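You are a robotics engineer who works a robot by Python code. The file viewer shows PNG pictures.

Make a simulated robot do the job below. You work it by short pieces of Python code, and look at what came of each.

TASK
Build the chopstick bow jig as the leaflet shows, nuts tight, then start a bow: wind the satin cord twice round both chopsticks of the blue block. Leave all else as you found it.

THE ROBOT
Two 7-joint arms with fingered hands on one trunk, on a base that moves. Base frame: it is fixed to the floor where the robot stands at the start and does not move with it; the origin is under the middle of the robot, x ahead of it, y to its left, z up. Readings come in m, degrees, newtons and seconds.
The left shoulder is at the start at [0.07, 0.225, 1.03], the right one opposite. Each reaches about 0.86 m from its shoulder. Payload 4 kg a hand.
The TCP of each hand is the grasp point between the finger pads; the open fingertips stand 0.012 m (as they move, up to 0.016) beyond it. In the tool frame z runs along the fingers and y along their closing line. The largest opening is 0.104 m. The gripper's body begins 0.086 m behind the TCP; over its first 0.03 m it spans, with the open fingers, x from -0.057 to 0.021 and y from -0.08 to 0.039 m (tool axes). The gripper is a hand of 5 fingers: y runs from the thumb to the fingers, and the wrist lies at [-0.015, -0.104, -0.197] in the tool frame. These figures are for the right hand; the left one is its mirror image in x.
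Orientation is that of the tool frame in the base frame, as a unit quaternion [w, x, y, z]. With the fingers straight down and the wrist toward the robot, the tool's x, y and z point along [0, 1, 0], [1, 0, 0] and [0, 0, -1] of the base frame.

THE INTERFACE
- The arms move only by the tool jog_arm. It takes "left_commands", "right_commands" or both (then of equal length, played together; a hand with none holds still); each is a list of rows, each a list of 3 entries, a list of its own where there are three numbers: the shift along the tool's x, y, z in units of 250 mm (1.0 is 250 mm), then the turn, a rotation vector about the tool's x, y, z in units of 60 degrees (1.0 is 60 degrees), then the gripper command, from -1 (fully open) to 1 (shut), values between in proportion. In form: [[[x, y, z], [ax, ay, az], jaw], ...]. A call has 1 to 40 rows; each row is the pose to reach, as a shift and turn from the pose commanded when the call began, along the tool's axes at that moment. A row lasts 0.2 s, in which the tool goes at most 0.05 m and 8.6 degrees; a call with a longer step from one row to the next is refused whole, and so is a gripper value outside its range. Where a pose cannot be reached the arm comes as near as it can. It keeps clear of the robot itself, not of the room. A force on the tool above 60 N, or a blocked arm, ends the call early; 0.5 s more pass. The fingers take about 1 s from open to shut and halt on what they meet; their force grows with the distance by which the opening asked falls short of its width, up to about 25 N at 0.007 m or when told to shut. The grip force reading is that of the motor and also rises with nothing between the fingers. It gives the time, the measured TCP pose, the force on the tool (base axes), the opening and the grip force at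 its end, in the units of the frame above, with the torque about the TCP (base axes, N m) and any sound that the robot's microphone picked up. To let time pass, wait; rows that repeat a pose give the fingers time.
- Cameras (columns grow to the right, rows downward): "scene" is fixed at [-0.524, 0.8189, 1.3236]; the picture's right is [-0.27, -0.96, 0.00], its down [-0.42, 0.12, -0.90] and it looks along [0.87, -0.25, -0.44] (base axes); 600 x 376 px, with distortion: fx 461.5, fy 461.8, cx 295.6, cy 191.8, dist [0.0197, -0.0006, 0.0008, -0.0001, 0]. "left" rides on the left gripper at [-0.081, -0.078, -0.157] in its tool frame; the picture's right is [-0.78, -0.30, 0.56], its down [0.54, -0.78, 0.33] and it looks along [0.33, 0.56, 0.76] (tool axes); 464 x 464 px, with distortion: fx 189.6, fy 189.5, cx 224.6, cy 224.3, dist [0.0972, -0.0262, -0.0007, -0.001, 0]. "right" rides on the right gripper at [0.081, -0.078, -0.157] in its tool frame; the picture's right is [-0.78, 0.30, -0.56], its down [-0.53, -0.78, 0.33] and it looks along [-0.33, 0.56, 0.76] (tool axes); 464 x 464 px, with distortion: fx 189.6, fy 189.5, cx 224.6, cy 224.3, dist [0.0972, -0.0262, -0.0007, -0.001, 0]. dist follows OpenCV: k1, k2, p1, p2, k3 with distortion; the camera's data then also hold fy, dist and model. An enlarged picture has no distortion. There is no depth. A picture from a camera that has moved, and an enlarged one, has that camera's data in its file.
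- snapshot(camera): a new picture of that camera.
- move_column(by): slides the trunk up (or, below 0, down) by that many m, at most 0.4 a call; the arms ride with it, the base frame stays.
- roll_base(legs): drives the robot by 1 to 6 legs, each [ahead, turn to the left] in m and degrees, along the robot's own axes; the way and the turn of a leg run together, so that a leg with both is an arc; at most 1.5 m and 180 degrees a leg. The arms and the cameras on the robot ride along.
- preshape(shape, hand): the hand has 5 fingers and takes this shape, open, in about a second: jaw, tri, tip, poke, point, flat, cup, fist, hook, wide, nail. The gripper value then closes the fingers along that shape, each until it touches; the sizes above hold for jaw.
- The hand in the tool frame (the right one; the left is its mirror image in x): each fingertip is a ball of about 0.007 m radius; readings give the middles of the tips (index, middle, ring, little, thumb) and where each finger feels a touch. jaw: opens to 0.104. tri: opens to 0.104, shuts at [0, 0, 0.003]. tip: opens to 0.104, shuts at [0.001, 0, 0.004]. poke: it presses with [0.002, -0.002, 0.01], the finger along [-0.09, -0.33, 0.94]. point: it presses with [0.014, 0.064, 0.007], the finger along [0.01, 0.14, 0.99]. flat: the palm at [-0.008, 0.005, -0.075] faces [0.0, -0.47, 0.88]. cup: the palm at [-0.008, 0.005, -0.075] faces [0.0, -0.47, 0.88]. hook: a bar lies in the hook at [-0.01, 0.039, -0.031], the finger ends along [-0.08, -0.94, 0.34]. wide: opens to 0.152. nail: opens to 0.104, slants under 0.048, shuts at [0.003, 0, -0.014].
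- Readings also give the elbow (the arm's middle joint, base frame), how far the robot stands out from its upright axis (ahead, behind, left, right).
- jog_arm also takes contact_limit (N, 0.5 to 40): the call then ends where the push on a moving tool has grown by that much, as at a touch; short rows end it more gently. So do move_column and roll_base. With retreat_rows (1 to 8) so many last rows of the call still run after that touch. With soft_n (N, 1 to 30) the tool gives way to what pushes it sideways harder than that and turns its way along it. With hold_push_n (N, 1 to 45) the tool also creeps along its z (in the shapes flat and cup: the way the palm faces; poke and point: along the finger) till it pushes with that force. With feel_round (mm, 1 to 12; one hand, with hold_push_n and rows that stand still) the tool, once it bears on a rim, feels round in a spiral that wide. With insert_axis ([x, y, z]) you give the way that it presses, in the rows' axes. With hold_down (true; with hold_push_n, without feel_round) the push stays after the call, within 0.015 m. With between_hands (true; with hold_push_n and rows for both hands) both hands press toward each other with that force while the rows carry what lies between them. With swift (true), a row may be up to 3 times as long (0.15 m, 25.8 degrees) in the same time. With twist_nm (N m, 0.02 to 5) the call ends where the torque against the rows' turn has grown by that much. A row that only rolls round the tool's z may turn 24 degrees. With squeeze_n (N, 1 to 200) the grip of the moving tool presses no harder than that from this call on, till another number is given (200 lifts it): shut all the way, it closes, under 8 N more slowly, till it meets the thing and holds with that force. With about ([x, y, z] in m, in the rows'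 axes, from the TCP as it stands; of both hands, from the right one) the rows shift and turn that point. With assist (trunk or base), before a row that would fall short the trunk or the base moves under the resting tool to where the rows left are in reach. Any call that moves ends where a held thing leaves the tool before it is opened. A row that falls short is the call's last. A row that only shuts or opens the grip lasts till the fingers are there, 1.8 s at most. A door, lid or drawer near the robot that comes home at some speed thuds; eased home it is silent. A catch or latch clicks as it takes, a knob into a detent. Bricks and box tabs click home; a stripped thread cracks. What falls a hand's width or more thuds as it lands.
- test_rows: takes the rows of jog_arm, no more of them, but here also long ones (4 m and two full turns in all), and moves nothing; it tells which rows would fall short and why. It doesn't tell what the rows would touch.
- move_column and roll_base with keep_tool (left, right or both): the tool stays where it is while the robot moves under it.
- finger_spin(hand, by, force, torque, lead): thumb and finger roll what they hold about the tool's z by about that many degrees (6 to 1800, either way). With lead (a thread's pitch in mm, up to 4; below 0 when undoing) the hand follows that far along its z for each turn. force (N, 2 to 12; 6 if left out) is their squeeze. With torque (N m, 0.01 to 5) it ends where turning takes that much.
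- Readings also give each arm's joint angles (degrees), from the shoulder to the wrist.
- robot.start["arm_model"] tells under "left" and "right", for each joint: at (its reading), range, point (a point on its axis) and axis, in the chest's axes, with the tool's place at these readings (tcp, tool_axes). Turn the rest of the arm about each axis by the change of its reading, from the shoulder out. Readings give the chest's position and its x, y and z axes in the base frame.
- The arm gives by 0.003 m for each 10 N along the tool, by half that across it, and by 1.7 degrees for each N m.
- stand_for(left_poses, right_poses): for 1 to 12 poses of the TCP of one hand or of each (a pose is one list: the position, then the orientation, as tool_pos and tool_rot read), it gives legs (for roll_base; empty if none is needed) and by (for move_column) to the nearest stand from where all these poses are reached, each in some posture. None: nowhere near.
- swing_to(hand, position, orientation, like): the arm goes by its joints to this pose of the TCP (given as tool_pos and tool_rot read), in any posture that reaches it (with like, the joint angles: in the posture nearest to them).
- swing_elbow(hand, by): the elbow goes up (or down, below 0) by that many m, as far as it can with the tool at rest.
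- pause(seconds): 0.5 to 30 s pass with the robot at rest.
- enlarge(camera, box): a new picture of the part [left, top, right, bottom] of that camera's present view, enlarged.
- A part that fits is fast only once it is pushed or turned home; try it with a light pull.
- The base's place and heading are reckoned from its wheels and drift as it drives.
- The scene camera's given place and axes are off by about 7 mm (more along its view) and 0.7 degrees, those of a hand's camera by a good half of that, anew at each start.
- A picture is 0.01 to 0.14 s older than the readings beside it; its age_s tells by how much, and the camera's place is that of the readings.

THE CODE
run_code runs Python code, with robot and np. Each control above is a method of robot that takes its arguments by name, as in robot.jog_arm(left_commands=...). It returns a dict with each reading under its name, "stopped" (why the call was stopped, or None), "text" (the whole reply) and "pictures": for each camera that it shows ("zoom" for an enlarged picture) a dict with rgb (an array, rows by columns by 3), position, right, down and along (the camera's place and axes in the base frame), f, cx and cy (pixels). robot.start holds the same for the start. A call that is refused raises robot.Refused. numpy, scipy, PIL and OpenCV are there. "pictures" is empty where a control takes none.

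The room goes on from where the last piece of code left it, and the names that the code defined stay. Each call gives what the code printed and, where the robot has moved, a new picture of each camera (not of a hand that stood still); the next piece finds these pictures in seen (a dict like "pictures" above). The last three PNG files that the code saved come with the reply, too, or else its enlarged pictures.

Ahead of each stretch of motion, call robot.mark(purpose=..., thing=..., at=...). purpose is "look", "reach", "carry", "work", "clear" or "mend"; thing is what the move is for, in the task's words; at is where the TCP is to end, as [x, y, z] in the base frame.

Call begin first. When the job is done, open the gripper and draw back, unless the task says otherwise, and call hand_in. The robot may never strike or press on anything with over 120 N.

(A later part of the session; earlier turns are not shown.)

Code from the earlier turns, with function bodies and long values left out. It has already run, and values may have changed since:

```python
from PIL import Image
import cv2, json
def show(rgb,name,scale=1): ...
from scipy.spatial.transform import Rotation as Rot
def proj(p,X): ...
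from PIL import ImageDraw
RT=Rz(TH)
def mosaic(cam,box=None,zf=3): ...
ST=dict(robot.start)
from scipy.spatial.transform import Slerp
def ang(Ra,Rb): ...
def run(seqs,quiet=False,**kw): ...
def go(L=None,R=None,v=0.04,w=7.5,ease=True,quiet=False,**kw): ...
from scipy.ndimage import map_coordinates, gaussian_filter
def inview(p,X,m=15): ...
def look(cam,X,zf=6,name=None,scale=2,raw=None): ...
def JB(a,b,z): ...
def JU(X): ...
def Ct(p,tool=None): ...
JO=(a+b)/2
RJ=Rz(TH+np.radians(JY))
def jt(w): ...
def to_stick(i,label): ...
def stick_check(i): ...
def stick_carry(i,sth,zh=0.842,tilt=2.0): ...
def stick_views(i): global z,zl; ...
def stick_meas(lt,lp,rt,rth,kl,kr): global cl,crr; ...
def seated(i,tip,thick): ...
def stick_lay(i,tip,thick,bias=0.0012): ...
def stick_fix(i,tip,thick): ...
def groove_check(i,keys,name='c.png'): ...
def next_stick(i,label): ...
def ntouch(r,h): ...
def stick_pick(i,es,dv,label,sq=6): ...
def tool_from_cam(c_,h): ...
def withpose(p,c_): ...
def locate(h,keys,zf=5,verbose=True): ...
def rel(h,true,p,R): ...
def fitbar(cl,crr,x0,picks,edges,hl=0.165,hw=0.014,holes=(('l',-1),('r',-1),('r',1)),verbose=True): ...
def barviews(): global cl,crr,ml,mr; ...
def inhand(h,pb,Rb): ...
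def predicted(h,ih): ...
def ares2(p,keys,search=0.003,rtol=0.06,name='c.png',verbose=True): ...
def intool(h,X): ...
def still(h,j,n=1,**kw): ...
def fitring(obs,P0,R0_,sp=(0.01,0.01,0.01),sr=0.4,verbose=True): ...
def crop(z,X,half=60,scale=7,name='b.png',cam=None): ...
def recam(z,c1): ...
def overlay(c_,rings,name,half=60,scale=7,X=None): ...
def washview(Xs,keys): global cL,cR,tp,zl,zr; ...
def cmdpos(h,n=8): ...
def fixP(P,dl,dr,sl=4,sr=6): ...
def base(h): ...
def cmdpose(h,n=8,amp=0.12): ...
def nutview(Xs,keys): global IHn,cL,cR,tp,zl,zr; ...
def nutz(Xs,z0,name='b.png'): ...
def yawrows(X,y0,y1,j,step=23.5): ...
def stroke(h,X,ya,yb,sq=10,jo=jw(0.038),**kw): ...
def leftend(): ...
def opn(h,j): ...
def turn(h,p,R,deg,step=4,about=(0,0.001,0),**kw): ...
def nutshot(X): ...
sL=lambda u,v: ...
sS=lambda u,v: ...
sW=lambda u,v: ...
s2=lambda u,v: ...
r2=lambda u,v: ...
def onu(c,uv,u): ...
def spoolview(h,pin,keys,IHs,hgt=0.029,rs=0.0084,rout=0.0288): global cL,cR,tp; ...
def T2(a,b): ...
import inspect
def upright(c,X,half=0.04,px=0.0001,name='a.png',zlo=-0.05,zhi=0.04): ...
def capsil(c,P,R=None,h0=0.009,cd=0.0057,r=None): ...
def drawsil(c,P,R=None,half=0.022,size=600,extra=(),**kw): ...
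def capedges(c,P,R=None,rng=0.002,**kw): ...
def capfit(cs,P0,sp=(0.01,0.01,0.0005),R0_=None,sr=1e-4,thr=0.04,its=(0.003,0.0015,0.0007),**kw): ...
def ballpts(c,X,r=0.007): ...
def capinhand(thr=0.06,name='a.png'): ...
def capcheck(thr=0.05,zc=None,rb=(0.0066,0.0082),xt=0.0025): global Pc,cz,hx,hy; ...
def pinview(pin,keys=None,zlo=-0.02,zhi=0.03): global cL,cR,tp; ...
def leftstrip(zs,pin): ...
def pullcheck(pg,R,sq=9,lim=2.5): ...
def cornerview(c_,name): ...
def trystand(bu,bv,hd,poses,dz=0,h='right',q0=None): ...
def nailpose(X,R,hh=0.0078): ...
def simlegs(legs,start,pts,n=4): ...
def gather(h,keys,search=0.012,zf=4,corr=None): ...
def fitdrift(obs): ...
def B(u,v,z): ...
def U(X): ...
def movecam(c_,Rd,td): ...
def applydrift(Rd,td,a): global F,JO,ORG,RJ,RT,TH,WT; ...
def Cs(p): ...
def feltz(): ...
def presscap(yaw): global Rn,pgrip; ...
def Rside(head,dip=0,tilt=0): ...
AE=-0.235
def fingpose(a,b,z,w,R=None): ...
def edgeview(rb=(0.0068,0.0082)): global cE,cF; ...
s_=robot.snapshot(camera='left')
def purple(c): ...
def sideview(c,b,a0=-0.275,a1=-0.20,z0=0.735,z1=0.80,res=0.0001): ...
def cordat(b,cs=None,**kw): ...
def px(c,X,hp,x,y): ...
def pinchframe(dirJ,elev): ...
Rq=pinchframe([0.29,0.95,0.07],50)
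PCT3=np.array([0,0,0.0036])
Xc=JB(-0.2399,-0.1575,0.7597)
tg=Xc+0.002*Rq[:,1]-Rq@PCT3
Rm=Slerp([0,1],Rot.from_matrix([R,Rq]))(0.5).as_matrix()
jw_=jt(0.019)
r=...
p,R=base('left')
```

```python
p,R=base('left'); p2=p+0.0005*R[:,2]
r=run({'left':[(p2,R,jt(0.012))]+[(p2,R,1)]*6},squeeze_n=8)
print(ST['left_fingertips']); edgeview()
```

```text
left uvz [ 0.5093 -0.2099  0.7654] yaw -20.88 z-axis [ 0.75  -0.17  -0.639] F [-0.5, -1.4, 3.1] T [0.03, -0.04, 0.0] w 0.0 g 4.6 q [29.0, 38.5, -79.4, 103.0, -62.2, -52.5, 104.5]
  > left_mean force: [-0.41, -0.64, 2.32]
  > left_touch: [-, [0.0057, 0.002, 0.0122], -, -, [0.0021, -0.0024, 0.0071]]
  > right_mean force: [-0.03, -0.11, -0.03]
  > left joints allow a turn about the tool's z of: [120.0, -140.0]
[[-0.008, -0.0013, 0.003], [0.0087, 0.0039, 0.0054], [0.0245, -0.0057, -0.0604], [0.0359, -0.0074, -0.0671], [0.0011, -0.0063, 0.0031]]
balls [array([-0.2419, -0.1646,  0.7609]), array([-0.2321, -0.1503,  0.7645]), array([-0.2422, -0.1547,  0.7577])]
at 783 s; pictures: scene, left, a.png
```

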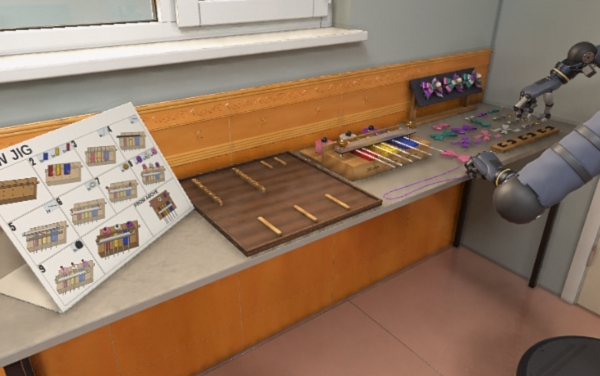

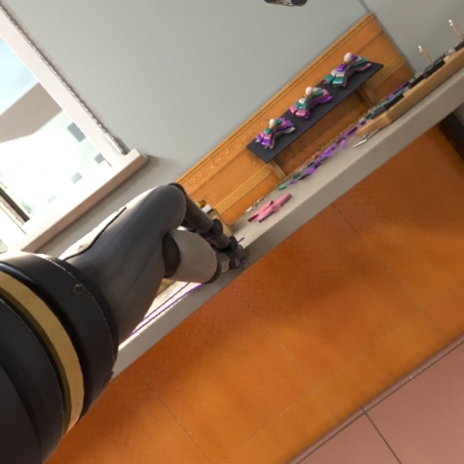

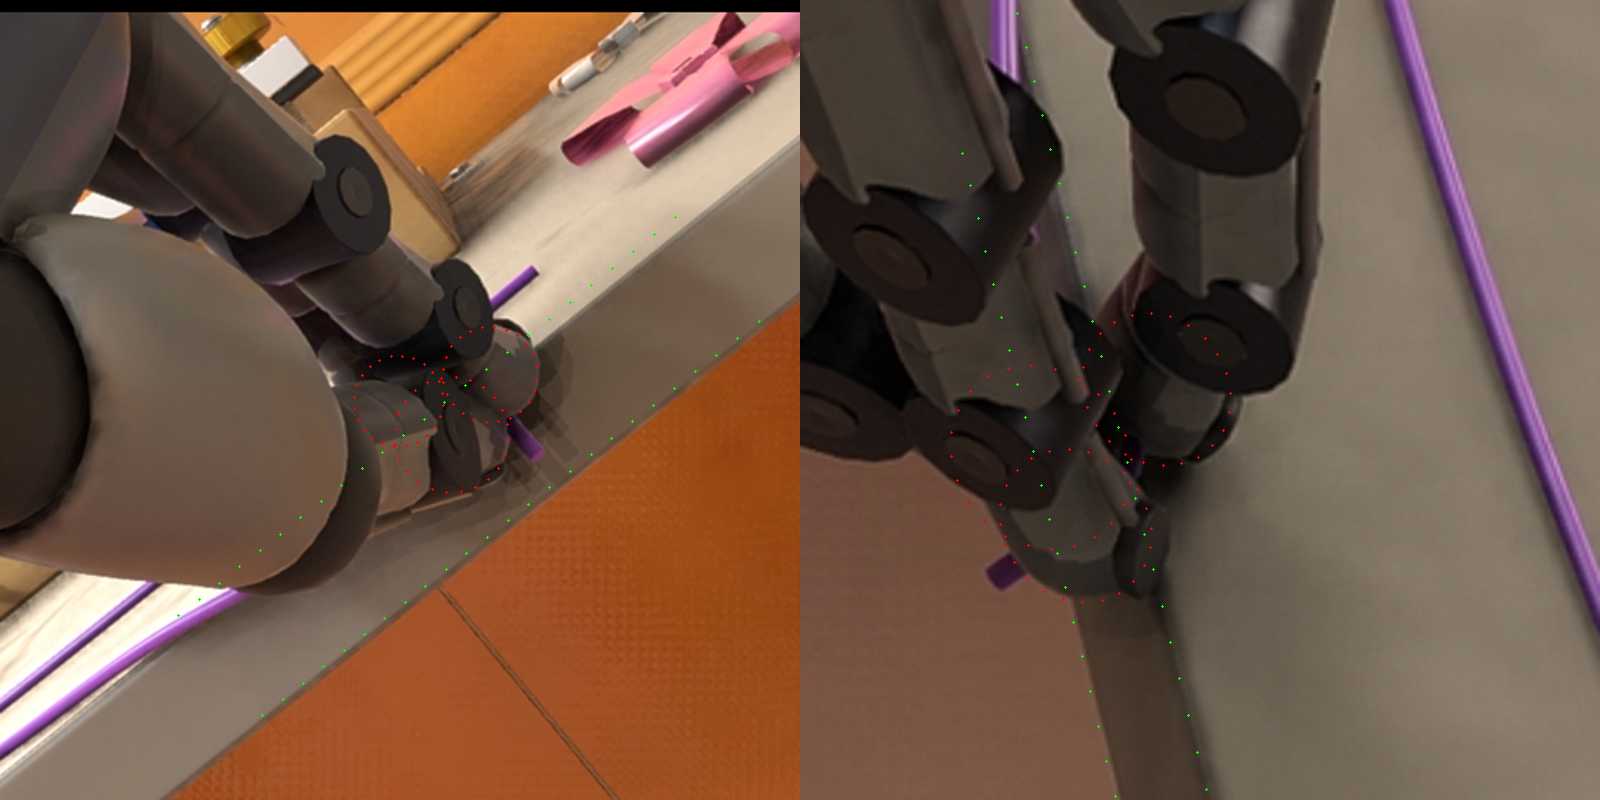

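```python
p,R=base('left')
robot.mark(purpose='carry',thing='satin cord',at=(p+RJ@[0,0,0.035]).tolist())
r=go(L=[(p+RJ@[-0.004,0,0.006],R,1,0.003),(p+RJ@[-0.002,0.003,0.035],R,1,0.008)],v=0.008)
print(ST['left_fingertips'])
def pinchview(name='a.png'):
    global cE,cF
    p,R=base('left'); X=p+R@PCT3; cE=Ct(look('left',X,4),(p,R)); cF=Ct(look('right',X,5),base('right')); ims=[]
    for c,hp in ((cE,200),(cF,200)):
        if not inview(c,X): ims.append(np.zeros((800,800,3),np.uint8)); continue
        u,v=proj(c,X)[0]; x0,y0=int(u-hp),int(v-hp)
        im=Image.fromarray(np.asarray(c['rgb']).astype(np.uint8)).crop((x0,y0,x0+2*hp,y0+2*hp)).resize((800,800),Image.BICUBIC); ims.append((255*(np.asarray(im)/255.)**0.75).astype(np.uint8))
    show(np.hstack(ims),name)
pinchview()
m=mosaic('scene',[370,130,500,210],6); show(m['rgb'],'b.png',1.6)
```

```text
left uvz [ 0.5073 -0.2084  0.8006] yaw -20.74 z-axis [ 0.749 -0.165 -0.642] F [0.2, 0.4, -0.5] T [0.0, 0.01, 0.02] w 0.0 g 3.2 q [30.1, 41.0, -77.7, 109.6, -56.5, -53.0, 98.4]
  > left joints allow a turn about the tool's z of: [110.0, -130.0]
[[-0.0083, -0.0004, 0.0028], [0.0088, 0.0029, 0.0039], [0.0244, -0.0051, -0.0628], [0.0367, -0.0073, -0.0683], [0.0008, -0.0053, 0.0034]]
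at 785 s; pictures: scene, left, a.png, b.png
```

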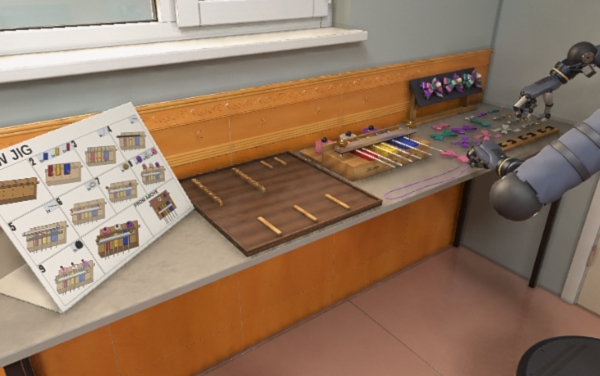

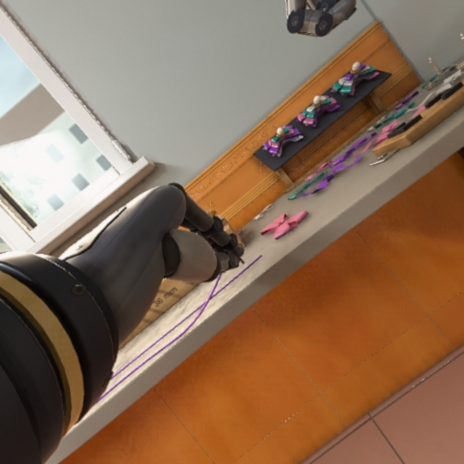

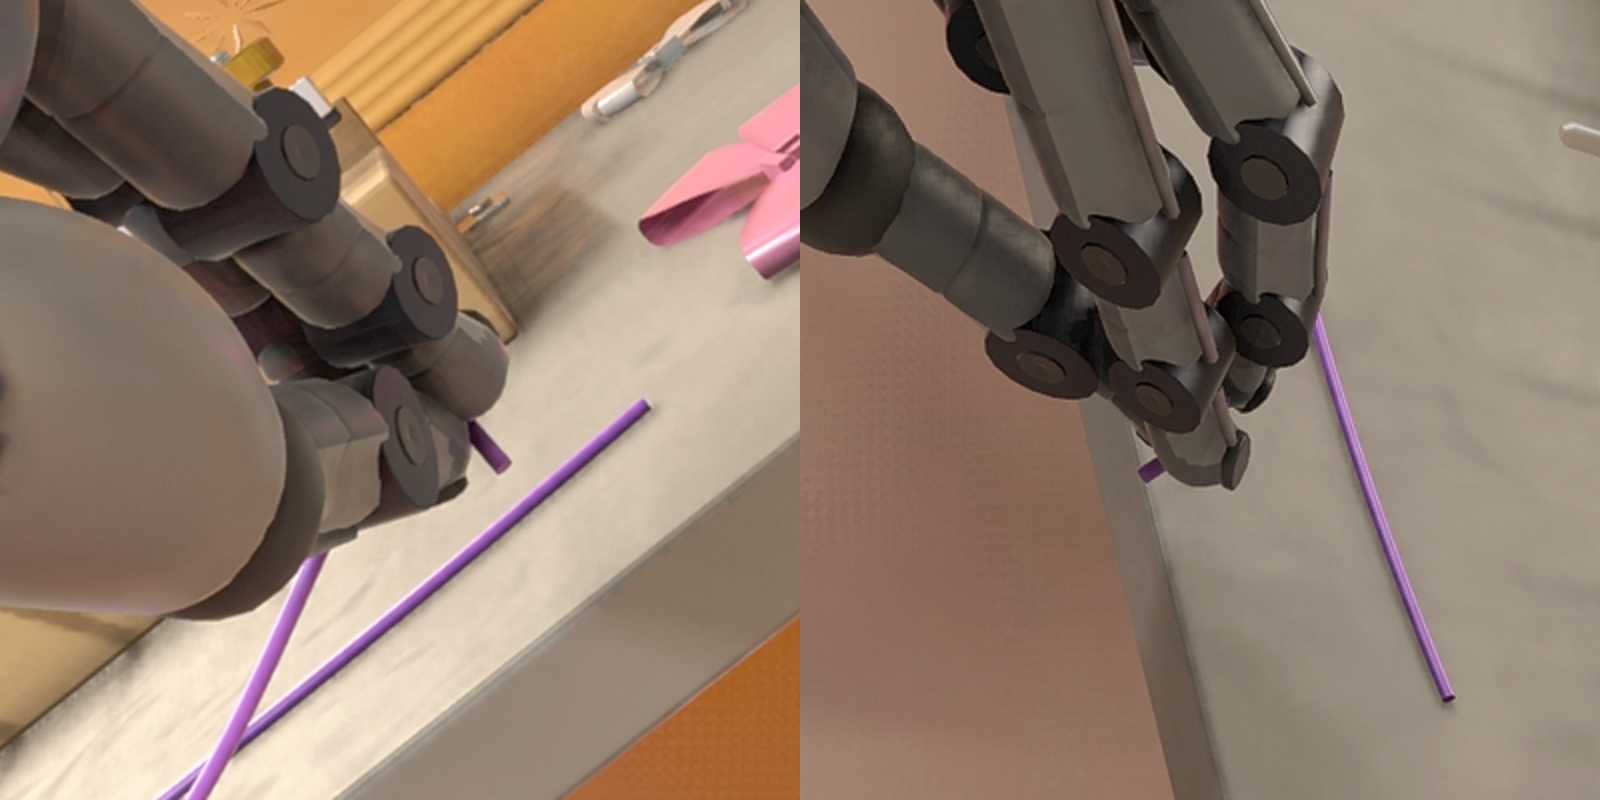

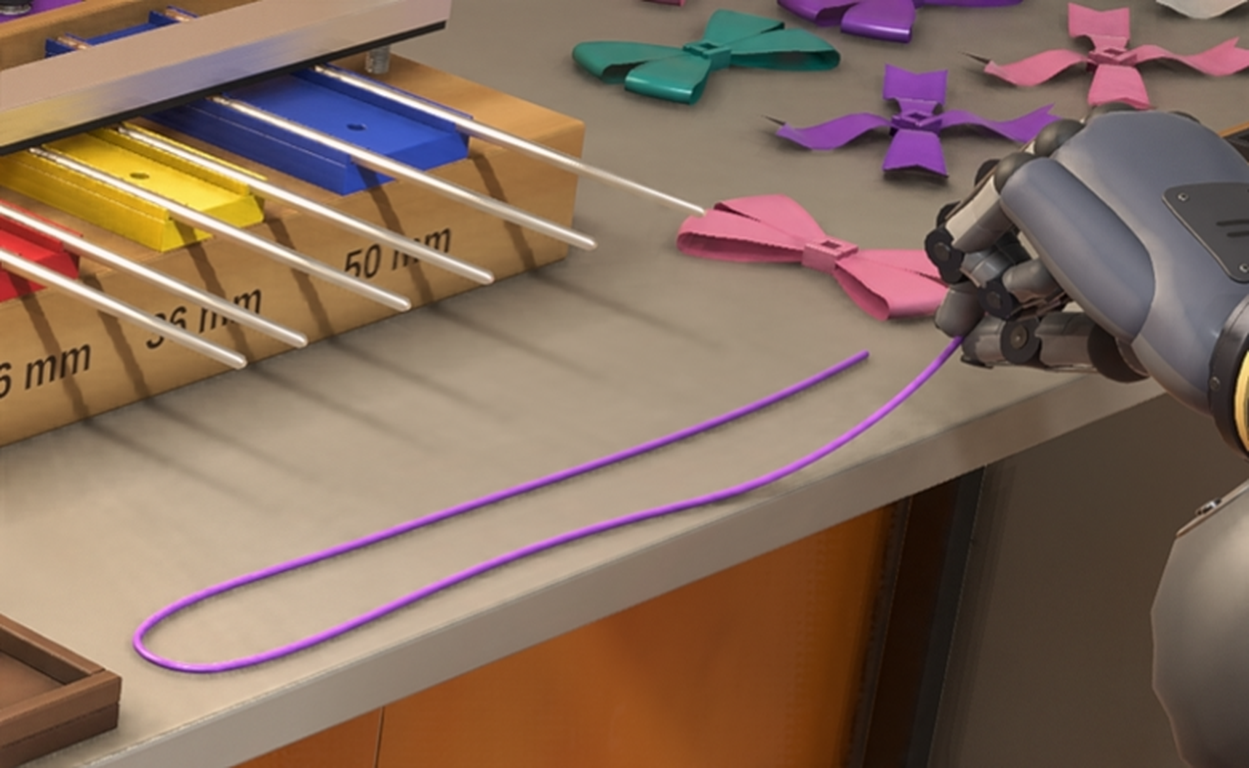

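```python
import time
STB=np.array([-0.1028,-0.0528,-0.006,0.030,0.075,0.101]); SZ=0.8226; TIPA=-0.170; RC=0.00125; RS=0.0022; ZTB=0.7603
class Rod:
    def __init__(s,X,ell,mu,mus,h=None):
        s.x=np.array(X,float); s.B,s.N=s.x.shape[:2]; s.v=np.zeros_like(s.x); s.h=h or np.linalg.norm(np.diff(s.x[0],axis=0),axis=1).mean()
        s.kb=(9.81*np.array(ell)**3/s.h**4)[:,None,None]; s.mu=np.array(mu,float)[:,None]; s.mus=np.array(mus,float); s.dt=1.2e-4; s.ks=(30/s.h)**2; s.damp=2.0
    def copy(s):
        import copy; return copy.deepcopy(s)
    def step(s,pin):
        x,v,dt=s.x,s.v,s.dt
        d=x[:,1:]-x[:,:-1]; l=np.sqrt(np.einsum('bnk,bnk->bn',d,d)); dv=v[:,1:]-v[:,:-1]
        f=d*((s.ks*(l-s.h)+600*np.einsum('bnk,bnk->bn',dv,d)/l)/l)[...,None]
        c=(d[:,1:]-d[:,:-1])*s.kb+(dv[:,1:]-dv[:,:-1])*150
        f[:,1:]-=c; f[:,:-1]+=c
        a=np.zeros_like(x); a[:,:-1]+=f; a[:,1:]-=f; a[...,2]-=9.81
        v+=dt*a; v*=1-s.damp*dt
        on=(x[...,2]<ZTB+RC)&(x[...,0]>AE)&(x[...,2]>ZTB-0.002)
        vn=np.where(on,np.maximum(-v[...,2]+(ZTB+RC-x[...,2]-2e-5).clip(0)*100,0),0); v[...,2]+=vn
        vt=np.hypot(v[...,0],v[...,1])+1e-12; k=np.maximum(1-s.mu*vn/vt,0); v[...,0]*=k; v[...,1]*=k
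        fr=(x[...,0]>-0.074-RC)&(x[...,2]<0.820)&(np.abs(x[...,1])<0.168)&(x[...,0]<-0.068)
        if fr.any(): v[...,0]=np.where(fr,np.minimum(v[...,0],-(x[...,0]+0.074+RC)*100),v[...,0])
        ib,i=np.nonzero((np.abs(x[:,:-1,2]-SZ)<0.009)&(x[:,:-1,0]>TIPA-0.005))
        if len(i):
            p0=x[ib,i]; e=d[ib,i]; j=np.abs(p0[:,1,None]+e[:,1,None]/2-STB).argmin(1); qy=STB[j]-p0[:,1]; qz=SZ-p0[:,2]
            t=((qy*e[:,1]+qz*e[:,2])/(e[:,1]**2+e[:,2]**2+1e-12)).clip(0,1); pa=p0[:,0]+t*e[:,0]
            n=np.stack([np.minimum(pa-TIPA-RS,0),t*e[:,1]-qy,t*e[:,2]-qz],1); r=np.sqrt((n*n).sum(1)); m=r<RS+RC
            if m.any():
                ib,i,t,r=ib[m],i[m],t[m][:,None],r[m]; n=n[m]/r[:,None]; vc=v[ib,i]*(1-t)+v[ib,i+1]*t; vn=(vc*n).sum(1); w=(1-t)**2+t**2
                jn=np.maximum((RS+RC-r)*2.0e7*dt-0.3*vn,0); vt=vc-vn[:,None]*n; sp=np.sqrt((vt*vt).sum(1))+1e-12
                J=jn[:,None]*n-vt*(np.minimum(s.mus[ib]*jn,sp/w[:,0]*0.8)/sp)[:,None]
                np.add.at(v,(ib,i),J*(1-t)); np.add.at(v,(ib,i+1),J*t)
        if pin is not None: v[:,:2]=(pin-x[:,:2])/dt
        x+=dt*v
    def drive(s,pts,T=0.2,rec=None):
        for p,t in pts:
            a=s.x[0,:2].copy(); b=np.array([p,p+s.h*t/np.linalg.norm(t)]); n=int(T/s.dt)
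            for k in range(n): s.step(a+(b-a)*(k+1)/n)
            if rec is not None: rec.append(s.x.copy())
    def free(s,T):
        for k in range(int(T/s.dt)): s.step(None)
def resamp(P,N):
    from scipy.interpolate import CubicSpline
    P=np.array(P); L=np.r_[0,np.cumsum(np.linalg.norm(np.diff(P,axis=0),axis=1))]; Q=CubicSpline(L,P)(np.linspace(0,L[-1],2000))
    L=np.r_[0,np.cumsum(np.linalg.norm(np.diff(Q,axis=0),axis=1))]; t=np.linspace(0,L[-1],N); return np.stack([np.interp(t,L,Q[:,k]) for k in range(3)],1),L[-1]
uv0=[(-56.5,-132),(-54,-105),(-53,-55),(-55,0),(-58,60),(-62,120),(-66,170),(-64,195),(-58,209),(-48,214),(-38,209),(-32,195),(-30,170),(-31,100),(-33,0),(-33,-40),(-30,-95),(-25,-131)]
X0,Lc=resamp([JU(B(0.59+a/1e3,-0.10+b/1e3,ZTB+RC)) for a,b in uv0],143); print(Lc)
def cams3():
    return [Cs(mosaic('scene',[360,110,500,215],6)),Ct(mosaic('right',[100,0,330,220],4),base('right')),Ct(mosaic('left',None,2),base('left'))]
def drawcord(c,curves,cols=((0,255,0),(255,255,0),(0,255,255),(255,0,0),(255,255,255),(0,0,255)),scale=1.0):
    im=Image.fromarray(np.asarray(c['rgb']).astype(np.uint8)); im=im.resize((int(im.width*scale),int(im.height*scale)),Image.BICUBIC); d=ImageDraw.Draw(im)
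    for X,col in zip(curves,cols):
        W=JO+X@RJ.T; ok=(W-c['position'])@np.array(c['along'])>0.02
        for a,b in proj(c,W[ok]): a=(a+.5)*scale; b=(b+.5)*scale; d.ellipse([a-1,b-1,a+1,b+1],fill=col)
    return np.asarray(im)
p,R=base('left'); pc=JU(p+R@PCT3); tJ=RJ.T@R@np.array([0.8,-0.55,0.15])
ells=[0.03,0.04,0.05,0.06]
rod=Rod([X0[5:]]*4,ells,[0.5]*4,[0.3]*4,h=Lc/142); t0=time.time()
tg_=np.array([0.29,0.95,0.07]); c_=np.array([-0.24,-0.1575,0.7635]); st=rod.x[0,0].copy()
rod.drive([(st+(c_-st)*k/4,np.array([0,1,0])+(tg_-[0,1,0])*k/4) for k in range(1,5)]+[(c_+(pc-c_)*k/5,tg_+(tJ-tg_)*k/5) for k in range(1,6)]+[(pc,tJ)])
print(time.time()-t0); CM=cams3()
show(drawcord(CM[0],rod.x,scale=1.5),'a.png'); show(drawcord(CM[2],rod.x,scale=1.3),'b.png')
```

```text
0.7081466355595593
code277:12: RuntimeWarning: overflow encountered in multiply
  f=d*((s.ks*(l-s.h)+600*np.einsum('bnk,bnk->bn',dv,d)/l)/l)[...,None]
code277:12: RuntimeWarning: invalid value encountered in divide
  f=d*((s.ks*(l-s.h)+600*np.einsum('bnk,bnk->bn',dv,d)/l)/l)[...,None]
code277:14: RuntimeWarning: invalid value encountered in subtract
  f[:,1:]-=c; f[:,:-1]+=c
code277:14: RuntimeWarning: invalid value encountered in add
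  f[:,1:]-=c; f[:,:-1]+=c
code277:15: RuntimeWarning: invalid value encountered in subtract
  a=np.zeros_like(x); a[:,:-1]+=f; a[:,1:]-=f; a[...,2]-=9.81
1.7566571235656738
at 785 s; pictures: a.png, b.png
```

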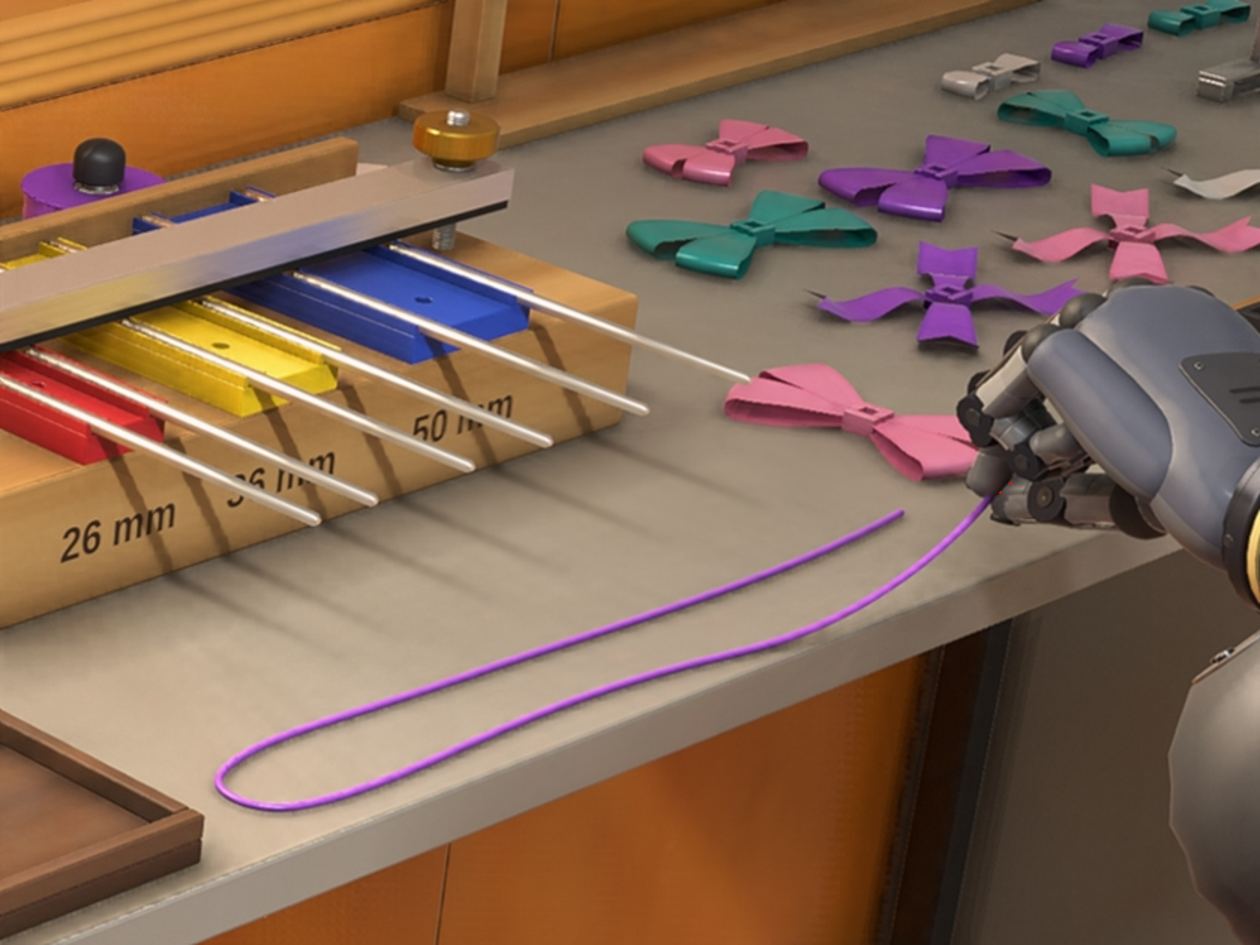

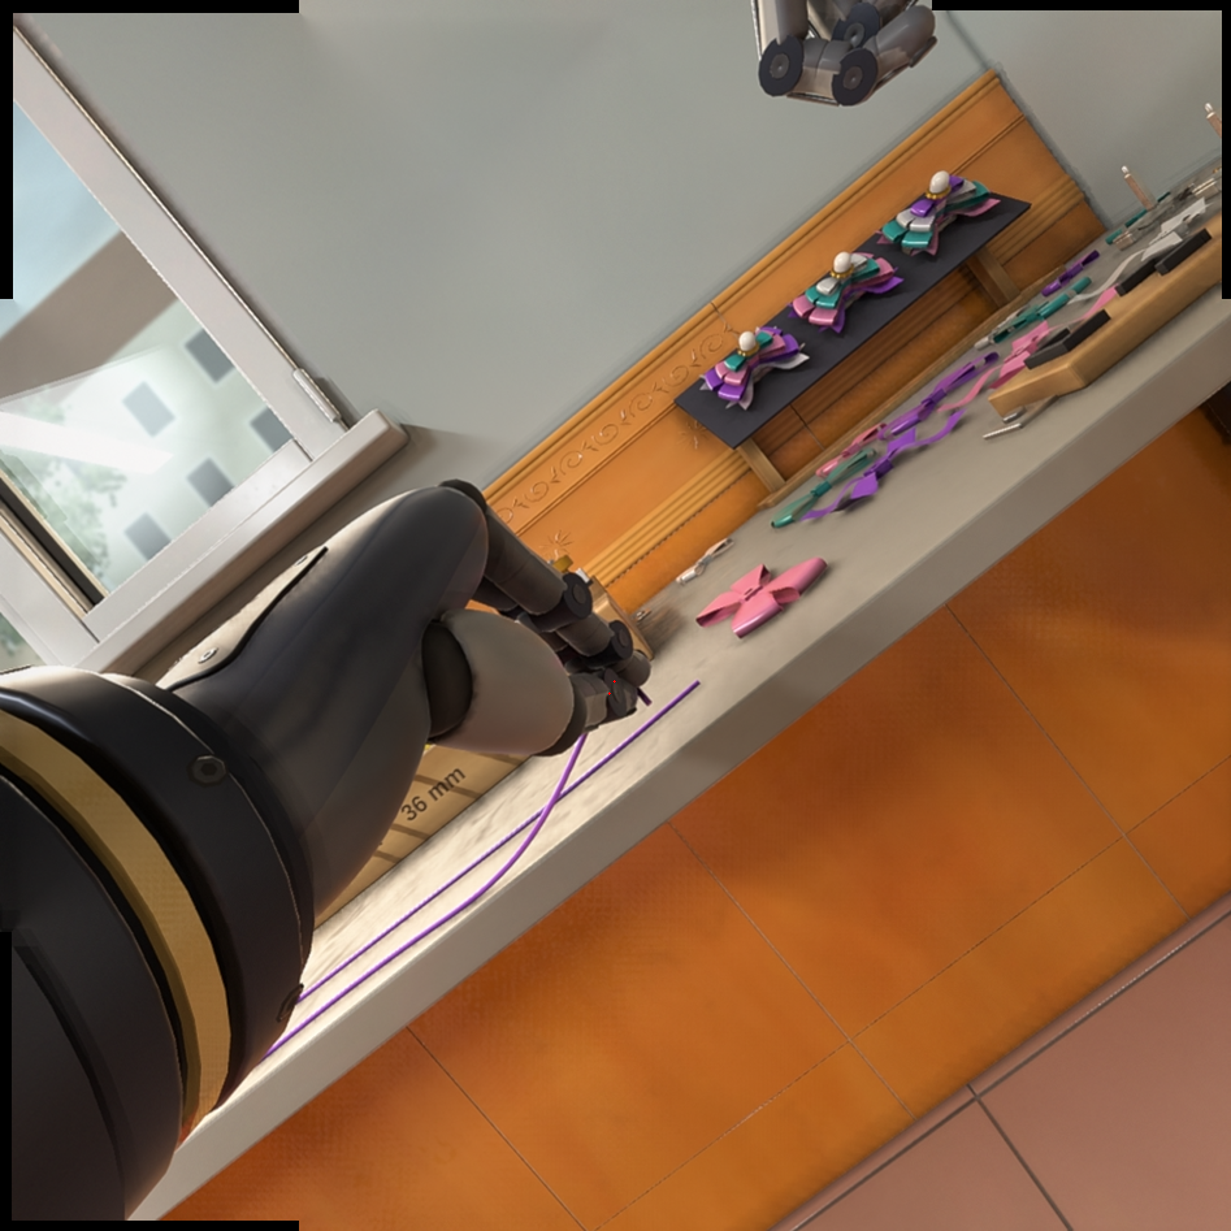

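```python
src=inspect.getsource(Rod.step)
import textwrap
ns={}; exec(textwrap.dedent(src).replace('f[:,1:]-=c; f[:,:-1]+=c','f[:,1:]+=c; f[:,:-1]-=c'),globals(),ns); Rod.step=ns['step']
ells=[0.025,0.033,0.042,0.052]
rod=Rod([X0[5:]]*4,ells,[0.5]*4,[0.3]*4,h=Lc/142); rod.dt=1e-4; t0=time.time()
st=rod.x[0,0].copy()
rod.drive([(st+(c_-st)*k/4,np.array([0,1,0])+(tg_-[0,1,0])*k/4) for k in range(1,5)]+[(c_+(pc-c_)*k/5,tg_+(tJ-tg_)*k/5) for k in range(1,6)]+[(pc,tJ)])
print(time.time()-t0)
show(drawcord(CM[0],rod.x,scale=1.8)[400:,150:1350],'a.png'); show(drawcord(CM[2],rod.x,scale=2.2)[1000:1900,400:1300],'b.png')
```

```text
2.761885643005371
at 785 s; pictures: a.png, b.png
```

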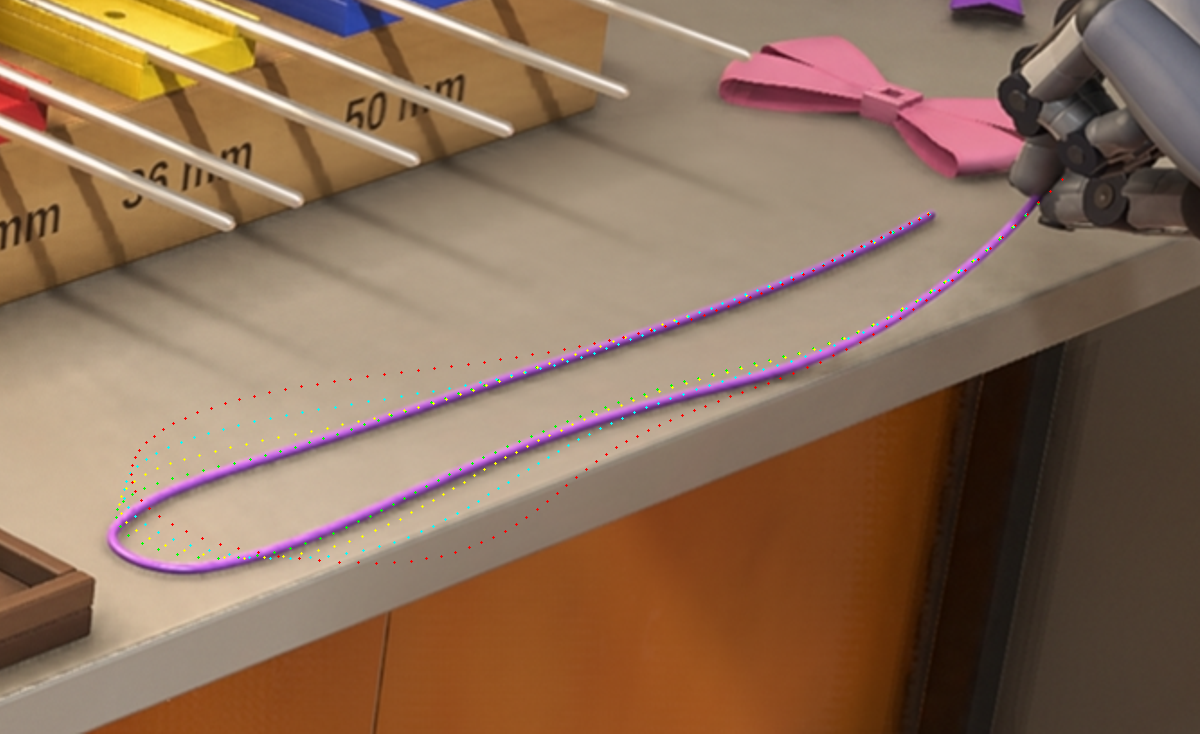

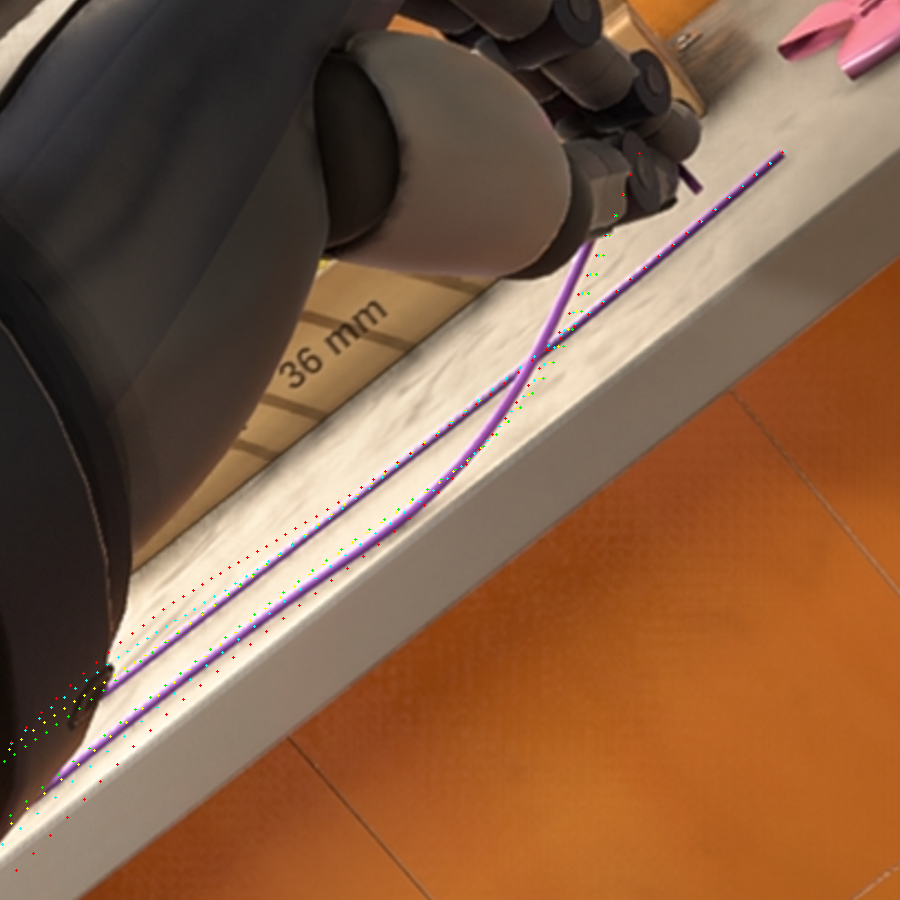

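```python
TE=np.array([0.8,-0.55,0.15])
def mkpath(start,wps,v=0.03,w=7):
    """wps: (a,b,z,R[,v]) for the pinch point, jig frame; returns smooth list of (pinch J, R)"""
    from scipy.interpolate import PchipInterpolator
    P=[start[0]]+[np.array(x[:3]) for x in wps]; Rs=[start[1]]+[x[3] for x in wps]; T=[0]
    for i,x in enumerate(wps): T.append(T[-1]+max(np.linalg.norm(P[i+1]-P[i])/(x[4] if len(x)>4 else v),ang(Rs[i],Rs[i+1])/w))
    T=np.array(T); P=np.array(P); sl=Slerp(T,Rot.from_matrix(Rs)); e=2.2; N=int(np.ceil(T[-1]+e)); out=[]
    for t in np.arange(1,N+1)/N*(T[-1]+e):
        ts=np.clip(t-np.linspace(0,e,9),0,T[-1]); out.append((np.array([np.interp(ts,T,P[:,i]).mean() for i in range(3)]),sl(ts).mean().as_matrix()))
    return out
def simpath(rod,path,hold=2):
    rec=[]; rod.drive([(p,RJ.T@R@TE) for p,R in path+[path[-1]]*hold],rec=rec); return rec
COL=((0,140,0),(220,120,0),(0,90,255),(200,0,0))
def plotrod(states,name='a.png',W=400,zmax=1.0):
    rows=[[],[]]; sc=W/0.56
    for k,X in states:
        for vi in (0,1):
            H=int(sc*(0.25 if vi==0 else zmax-0.73)); im=Image.new('RGB',(W,H),(255,255,255)); d=ImageDraw.Draw(im)
            f=(lambda p:((0.2-p[1])*sc,(-0.02-p[0])*sc)) if vi==0 else (lambda p:((0.2-p[1])*sc,(zmax-p[2])*sc))
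            if vi==0:
                d.line([f([AE,0.2]),f([AE,-0.36])],fill=(120,120,120)); d.rectangle([f([-0.02,0.168]),f([-0.074,-0.168])],outline=(150,110,50)); d.rectangle([f([-0.078,-0.205]),f([-0.178,-0.265])],outline=(255,120,170))
                for b in STB: d.line([f([-0.05,b]),f([TIPA,b])],fill=(90,90,90),width=3)
                d.text((3,3),str(k),fill=(0,0,0))
            else:
                d.line([f([0,0.2,ZTB]),f([0,-0.36,ZTB])],fill=(120,120,120))
                for b in STB: x,y=f([0,b,SZ]); d.ellipse([x-2,y-2,x+2,y+2],fill=(0,0,0))
            for Xb,col in zip(X,COL): d.line([f(p) for p in Xb],fill=col)
            d.rectangle([0,0,W-1,H-1],outline=(200,200,200)); rows[vi].append(np.asarray(im))
    cells=[np.vstack([a,b]) for a,b in zip(*rows)]; nc=4
    while len(cells)%nc: cells.append(np.full_like(cells[0],255))
    show(np.vstack([np.hstack(cells[i:i+nc]) for i in range(0,len(cells),nc)]),name)
def wind(X,b):
    t=np.unwrap(np.arctan2(X[:,2]-SZ,X[:,1]-b)); return (t[-1]-t[0])/2/np.pi
PAR=dict(ell=[0.024,0.024,0.034,0.034],mu=[0.4,0.7,0.4,0.7],mus=[0.15,0.45,0.45,0.15])
Xs=rod.x[0].copy(); r0=Rod([Xs]*4,h=Lc/142,**PAR); r0.dt=1e-4
p,R=base('left'); S0=(JU(p+R@PCT3),R)
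w1=[(-0.228,-0.13,0.88,Rside(-15,32,70)),(-0.225,-0.03,1.10,Rside(-25,15,45)),(-0.215,0.02,1.29,Rside(-28,8,35)),(-0.19,-0.015,1.30,Rside(-28,8,35),0.02)]
w2=[(-0.05,-0.02,1.285,Rside(-28,8,35),0.02),(-0.03,-0.02,1.31,Rside(-28,8,35),0.02)]
pa1=mkpath(S0,w1); pa2=mkpath(pa1[-1],w2); t0=time.time()
r1=r0.copy(); rec1=simpath(r1,pa1); r2=r1.copy(); rec2=simpath(r2,pa2); print(len(pa1),len(pa2),time.time()-t0)
plotrod([(k,rec1[k]) for k in (6,10,14,17,20,len(rec1)-1)]+[('b%d'%k,rec2[k]) for k in (2,4,6,8,10,len(rec2)-1)])
```

```text
23 11 8.463846683502197
at 785 s; pictures: a.png
```

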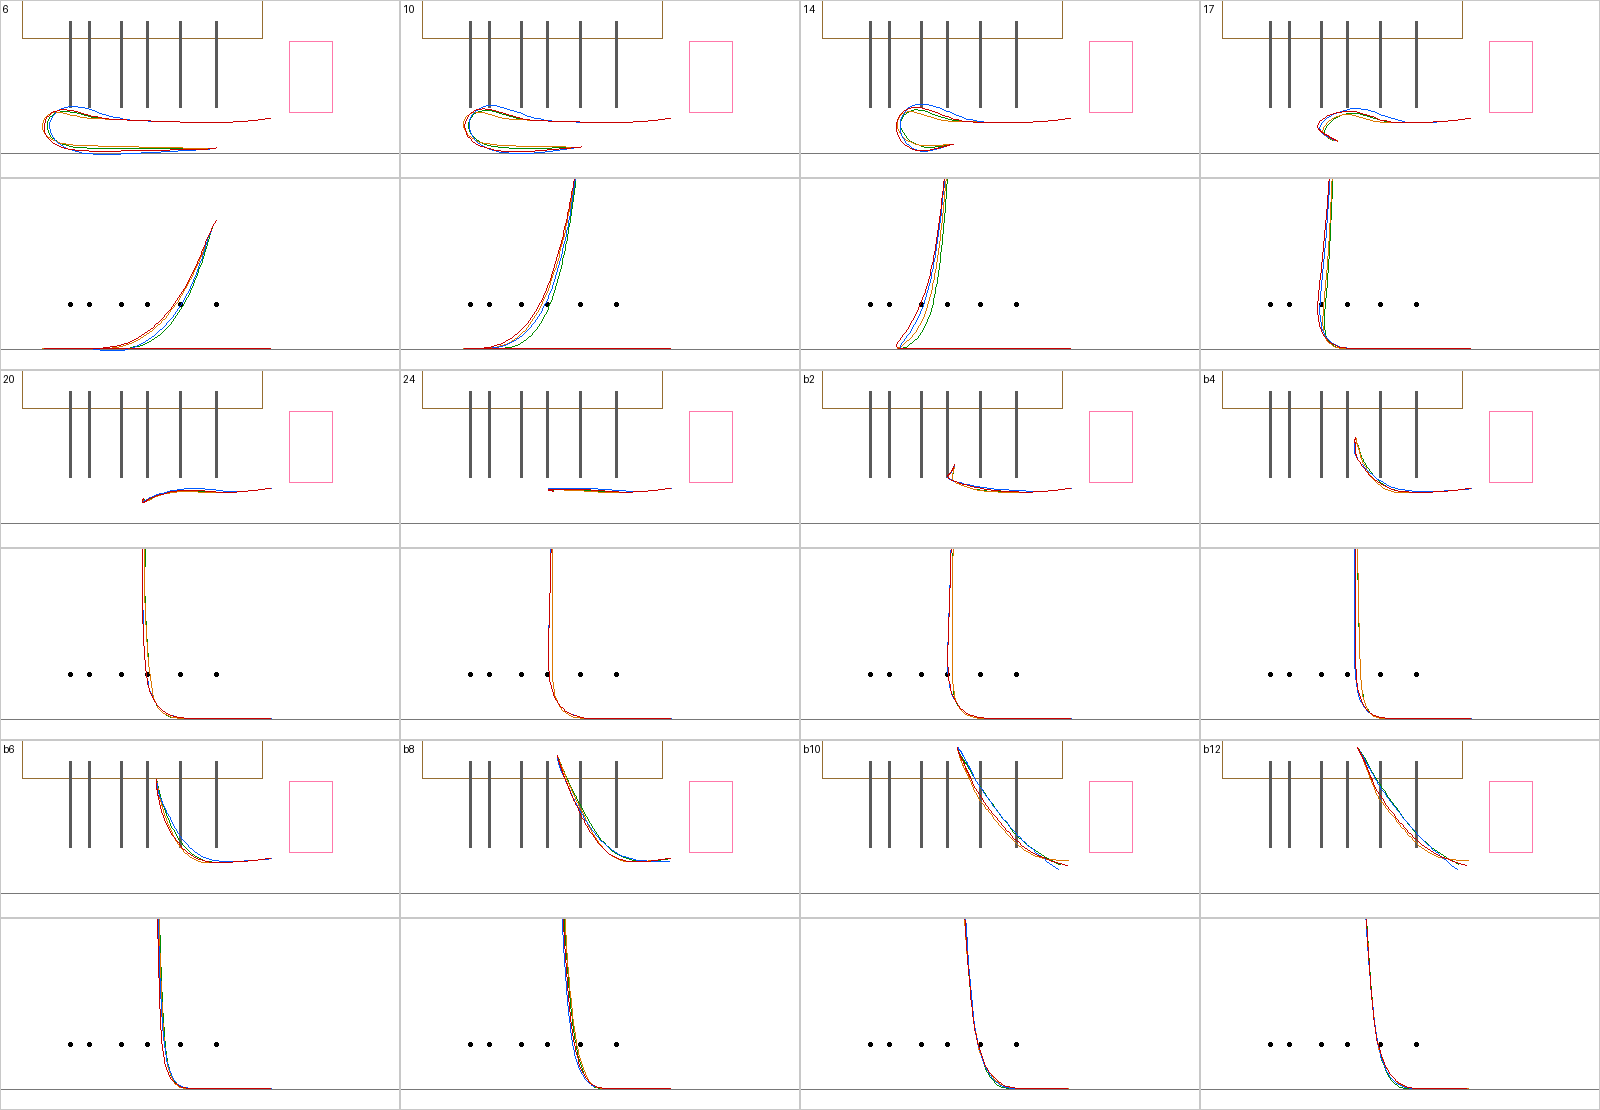

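```python
RA=Rside(-28,8,35); RB=Rside(-42,10,35); RC_=Rside(-32,18,40)
w1=[(-0.228,-0.13,0.88,Rside(-15,32,70)),(-0.225,-0.05,1.10,Rside(-25,15,45)),(-0.215,-0.015,1.26,RA),(-0.19,-0.028,1.275,RA,0.02)]
w2=[(-0.06,-0.026,1.26,RA,0.02),(-0.045,-0.03,1.275,RA,0.02)]
w3=[(-0.05,-0.12,1.265,Rside(-34,8,35),0.025),(-0.075,-0.22,1.22,RB,0.025),(-0.095,-0.275,1.15,RB,0.025),(-0.10,-0.275,1.05,RB,0.025)]
w4=[(-0.16,-0.23,1.0,RB,0.025),(-0.215,-0.15,0.95,RC_,0.025),(-0.215,-0.04,0.90,RC_,0.02),(-0.17,-0.015,0.885,RC_,0.02)]
w5=[(-0.09,-0.022,0.90,RC_,0.02),(-0.06,-0.025,0.98,RC_,0.025),(-0.06,-0.02,1.12,RA,0.025)]
PA=[]; s_=S0; rr=r0.copy(); REC=[]; t0=time.time()
for w_ in (w1,w2,w3,w4,w5):
    pa=mkpath(s_,w_); PA.append(pa); s_=pa[-1]; REC.append(simpath(rr,pa,hold=1))
print([len(x) for x in PA],time.time()-t0)
pick=lambda i,ks:[('%d.%d'%(i+1,k),REC[i][k]) for k in ks]
plotrod(pick(0,[-1])+pick(1,[-1])+pick(2,[6,9,12,-1])+pick(3,[3,6,9,-1])+pick(4,[3,5,7,9,11,-1]),zmax=0.93)
```

```text
[21, 10, 18, 19, 16] 26.62010955810547
at 785 s; pictures: a.png
```

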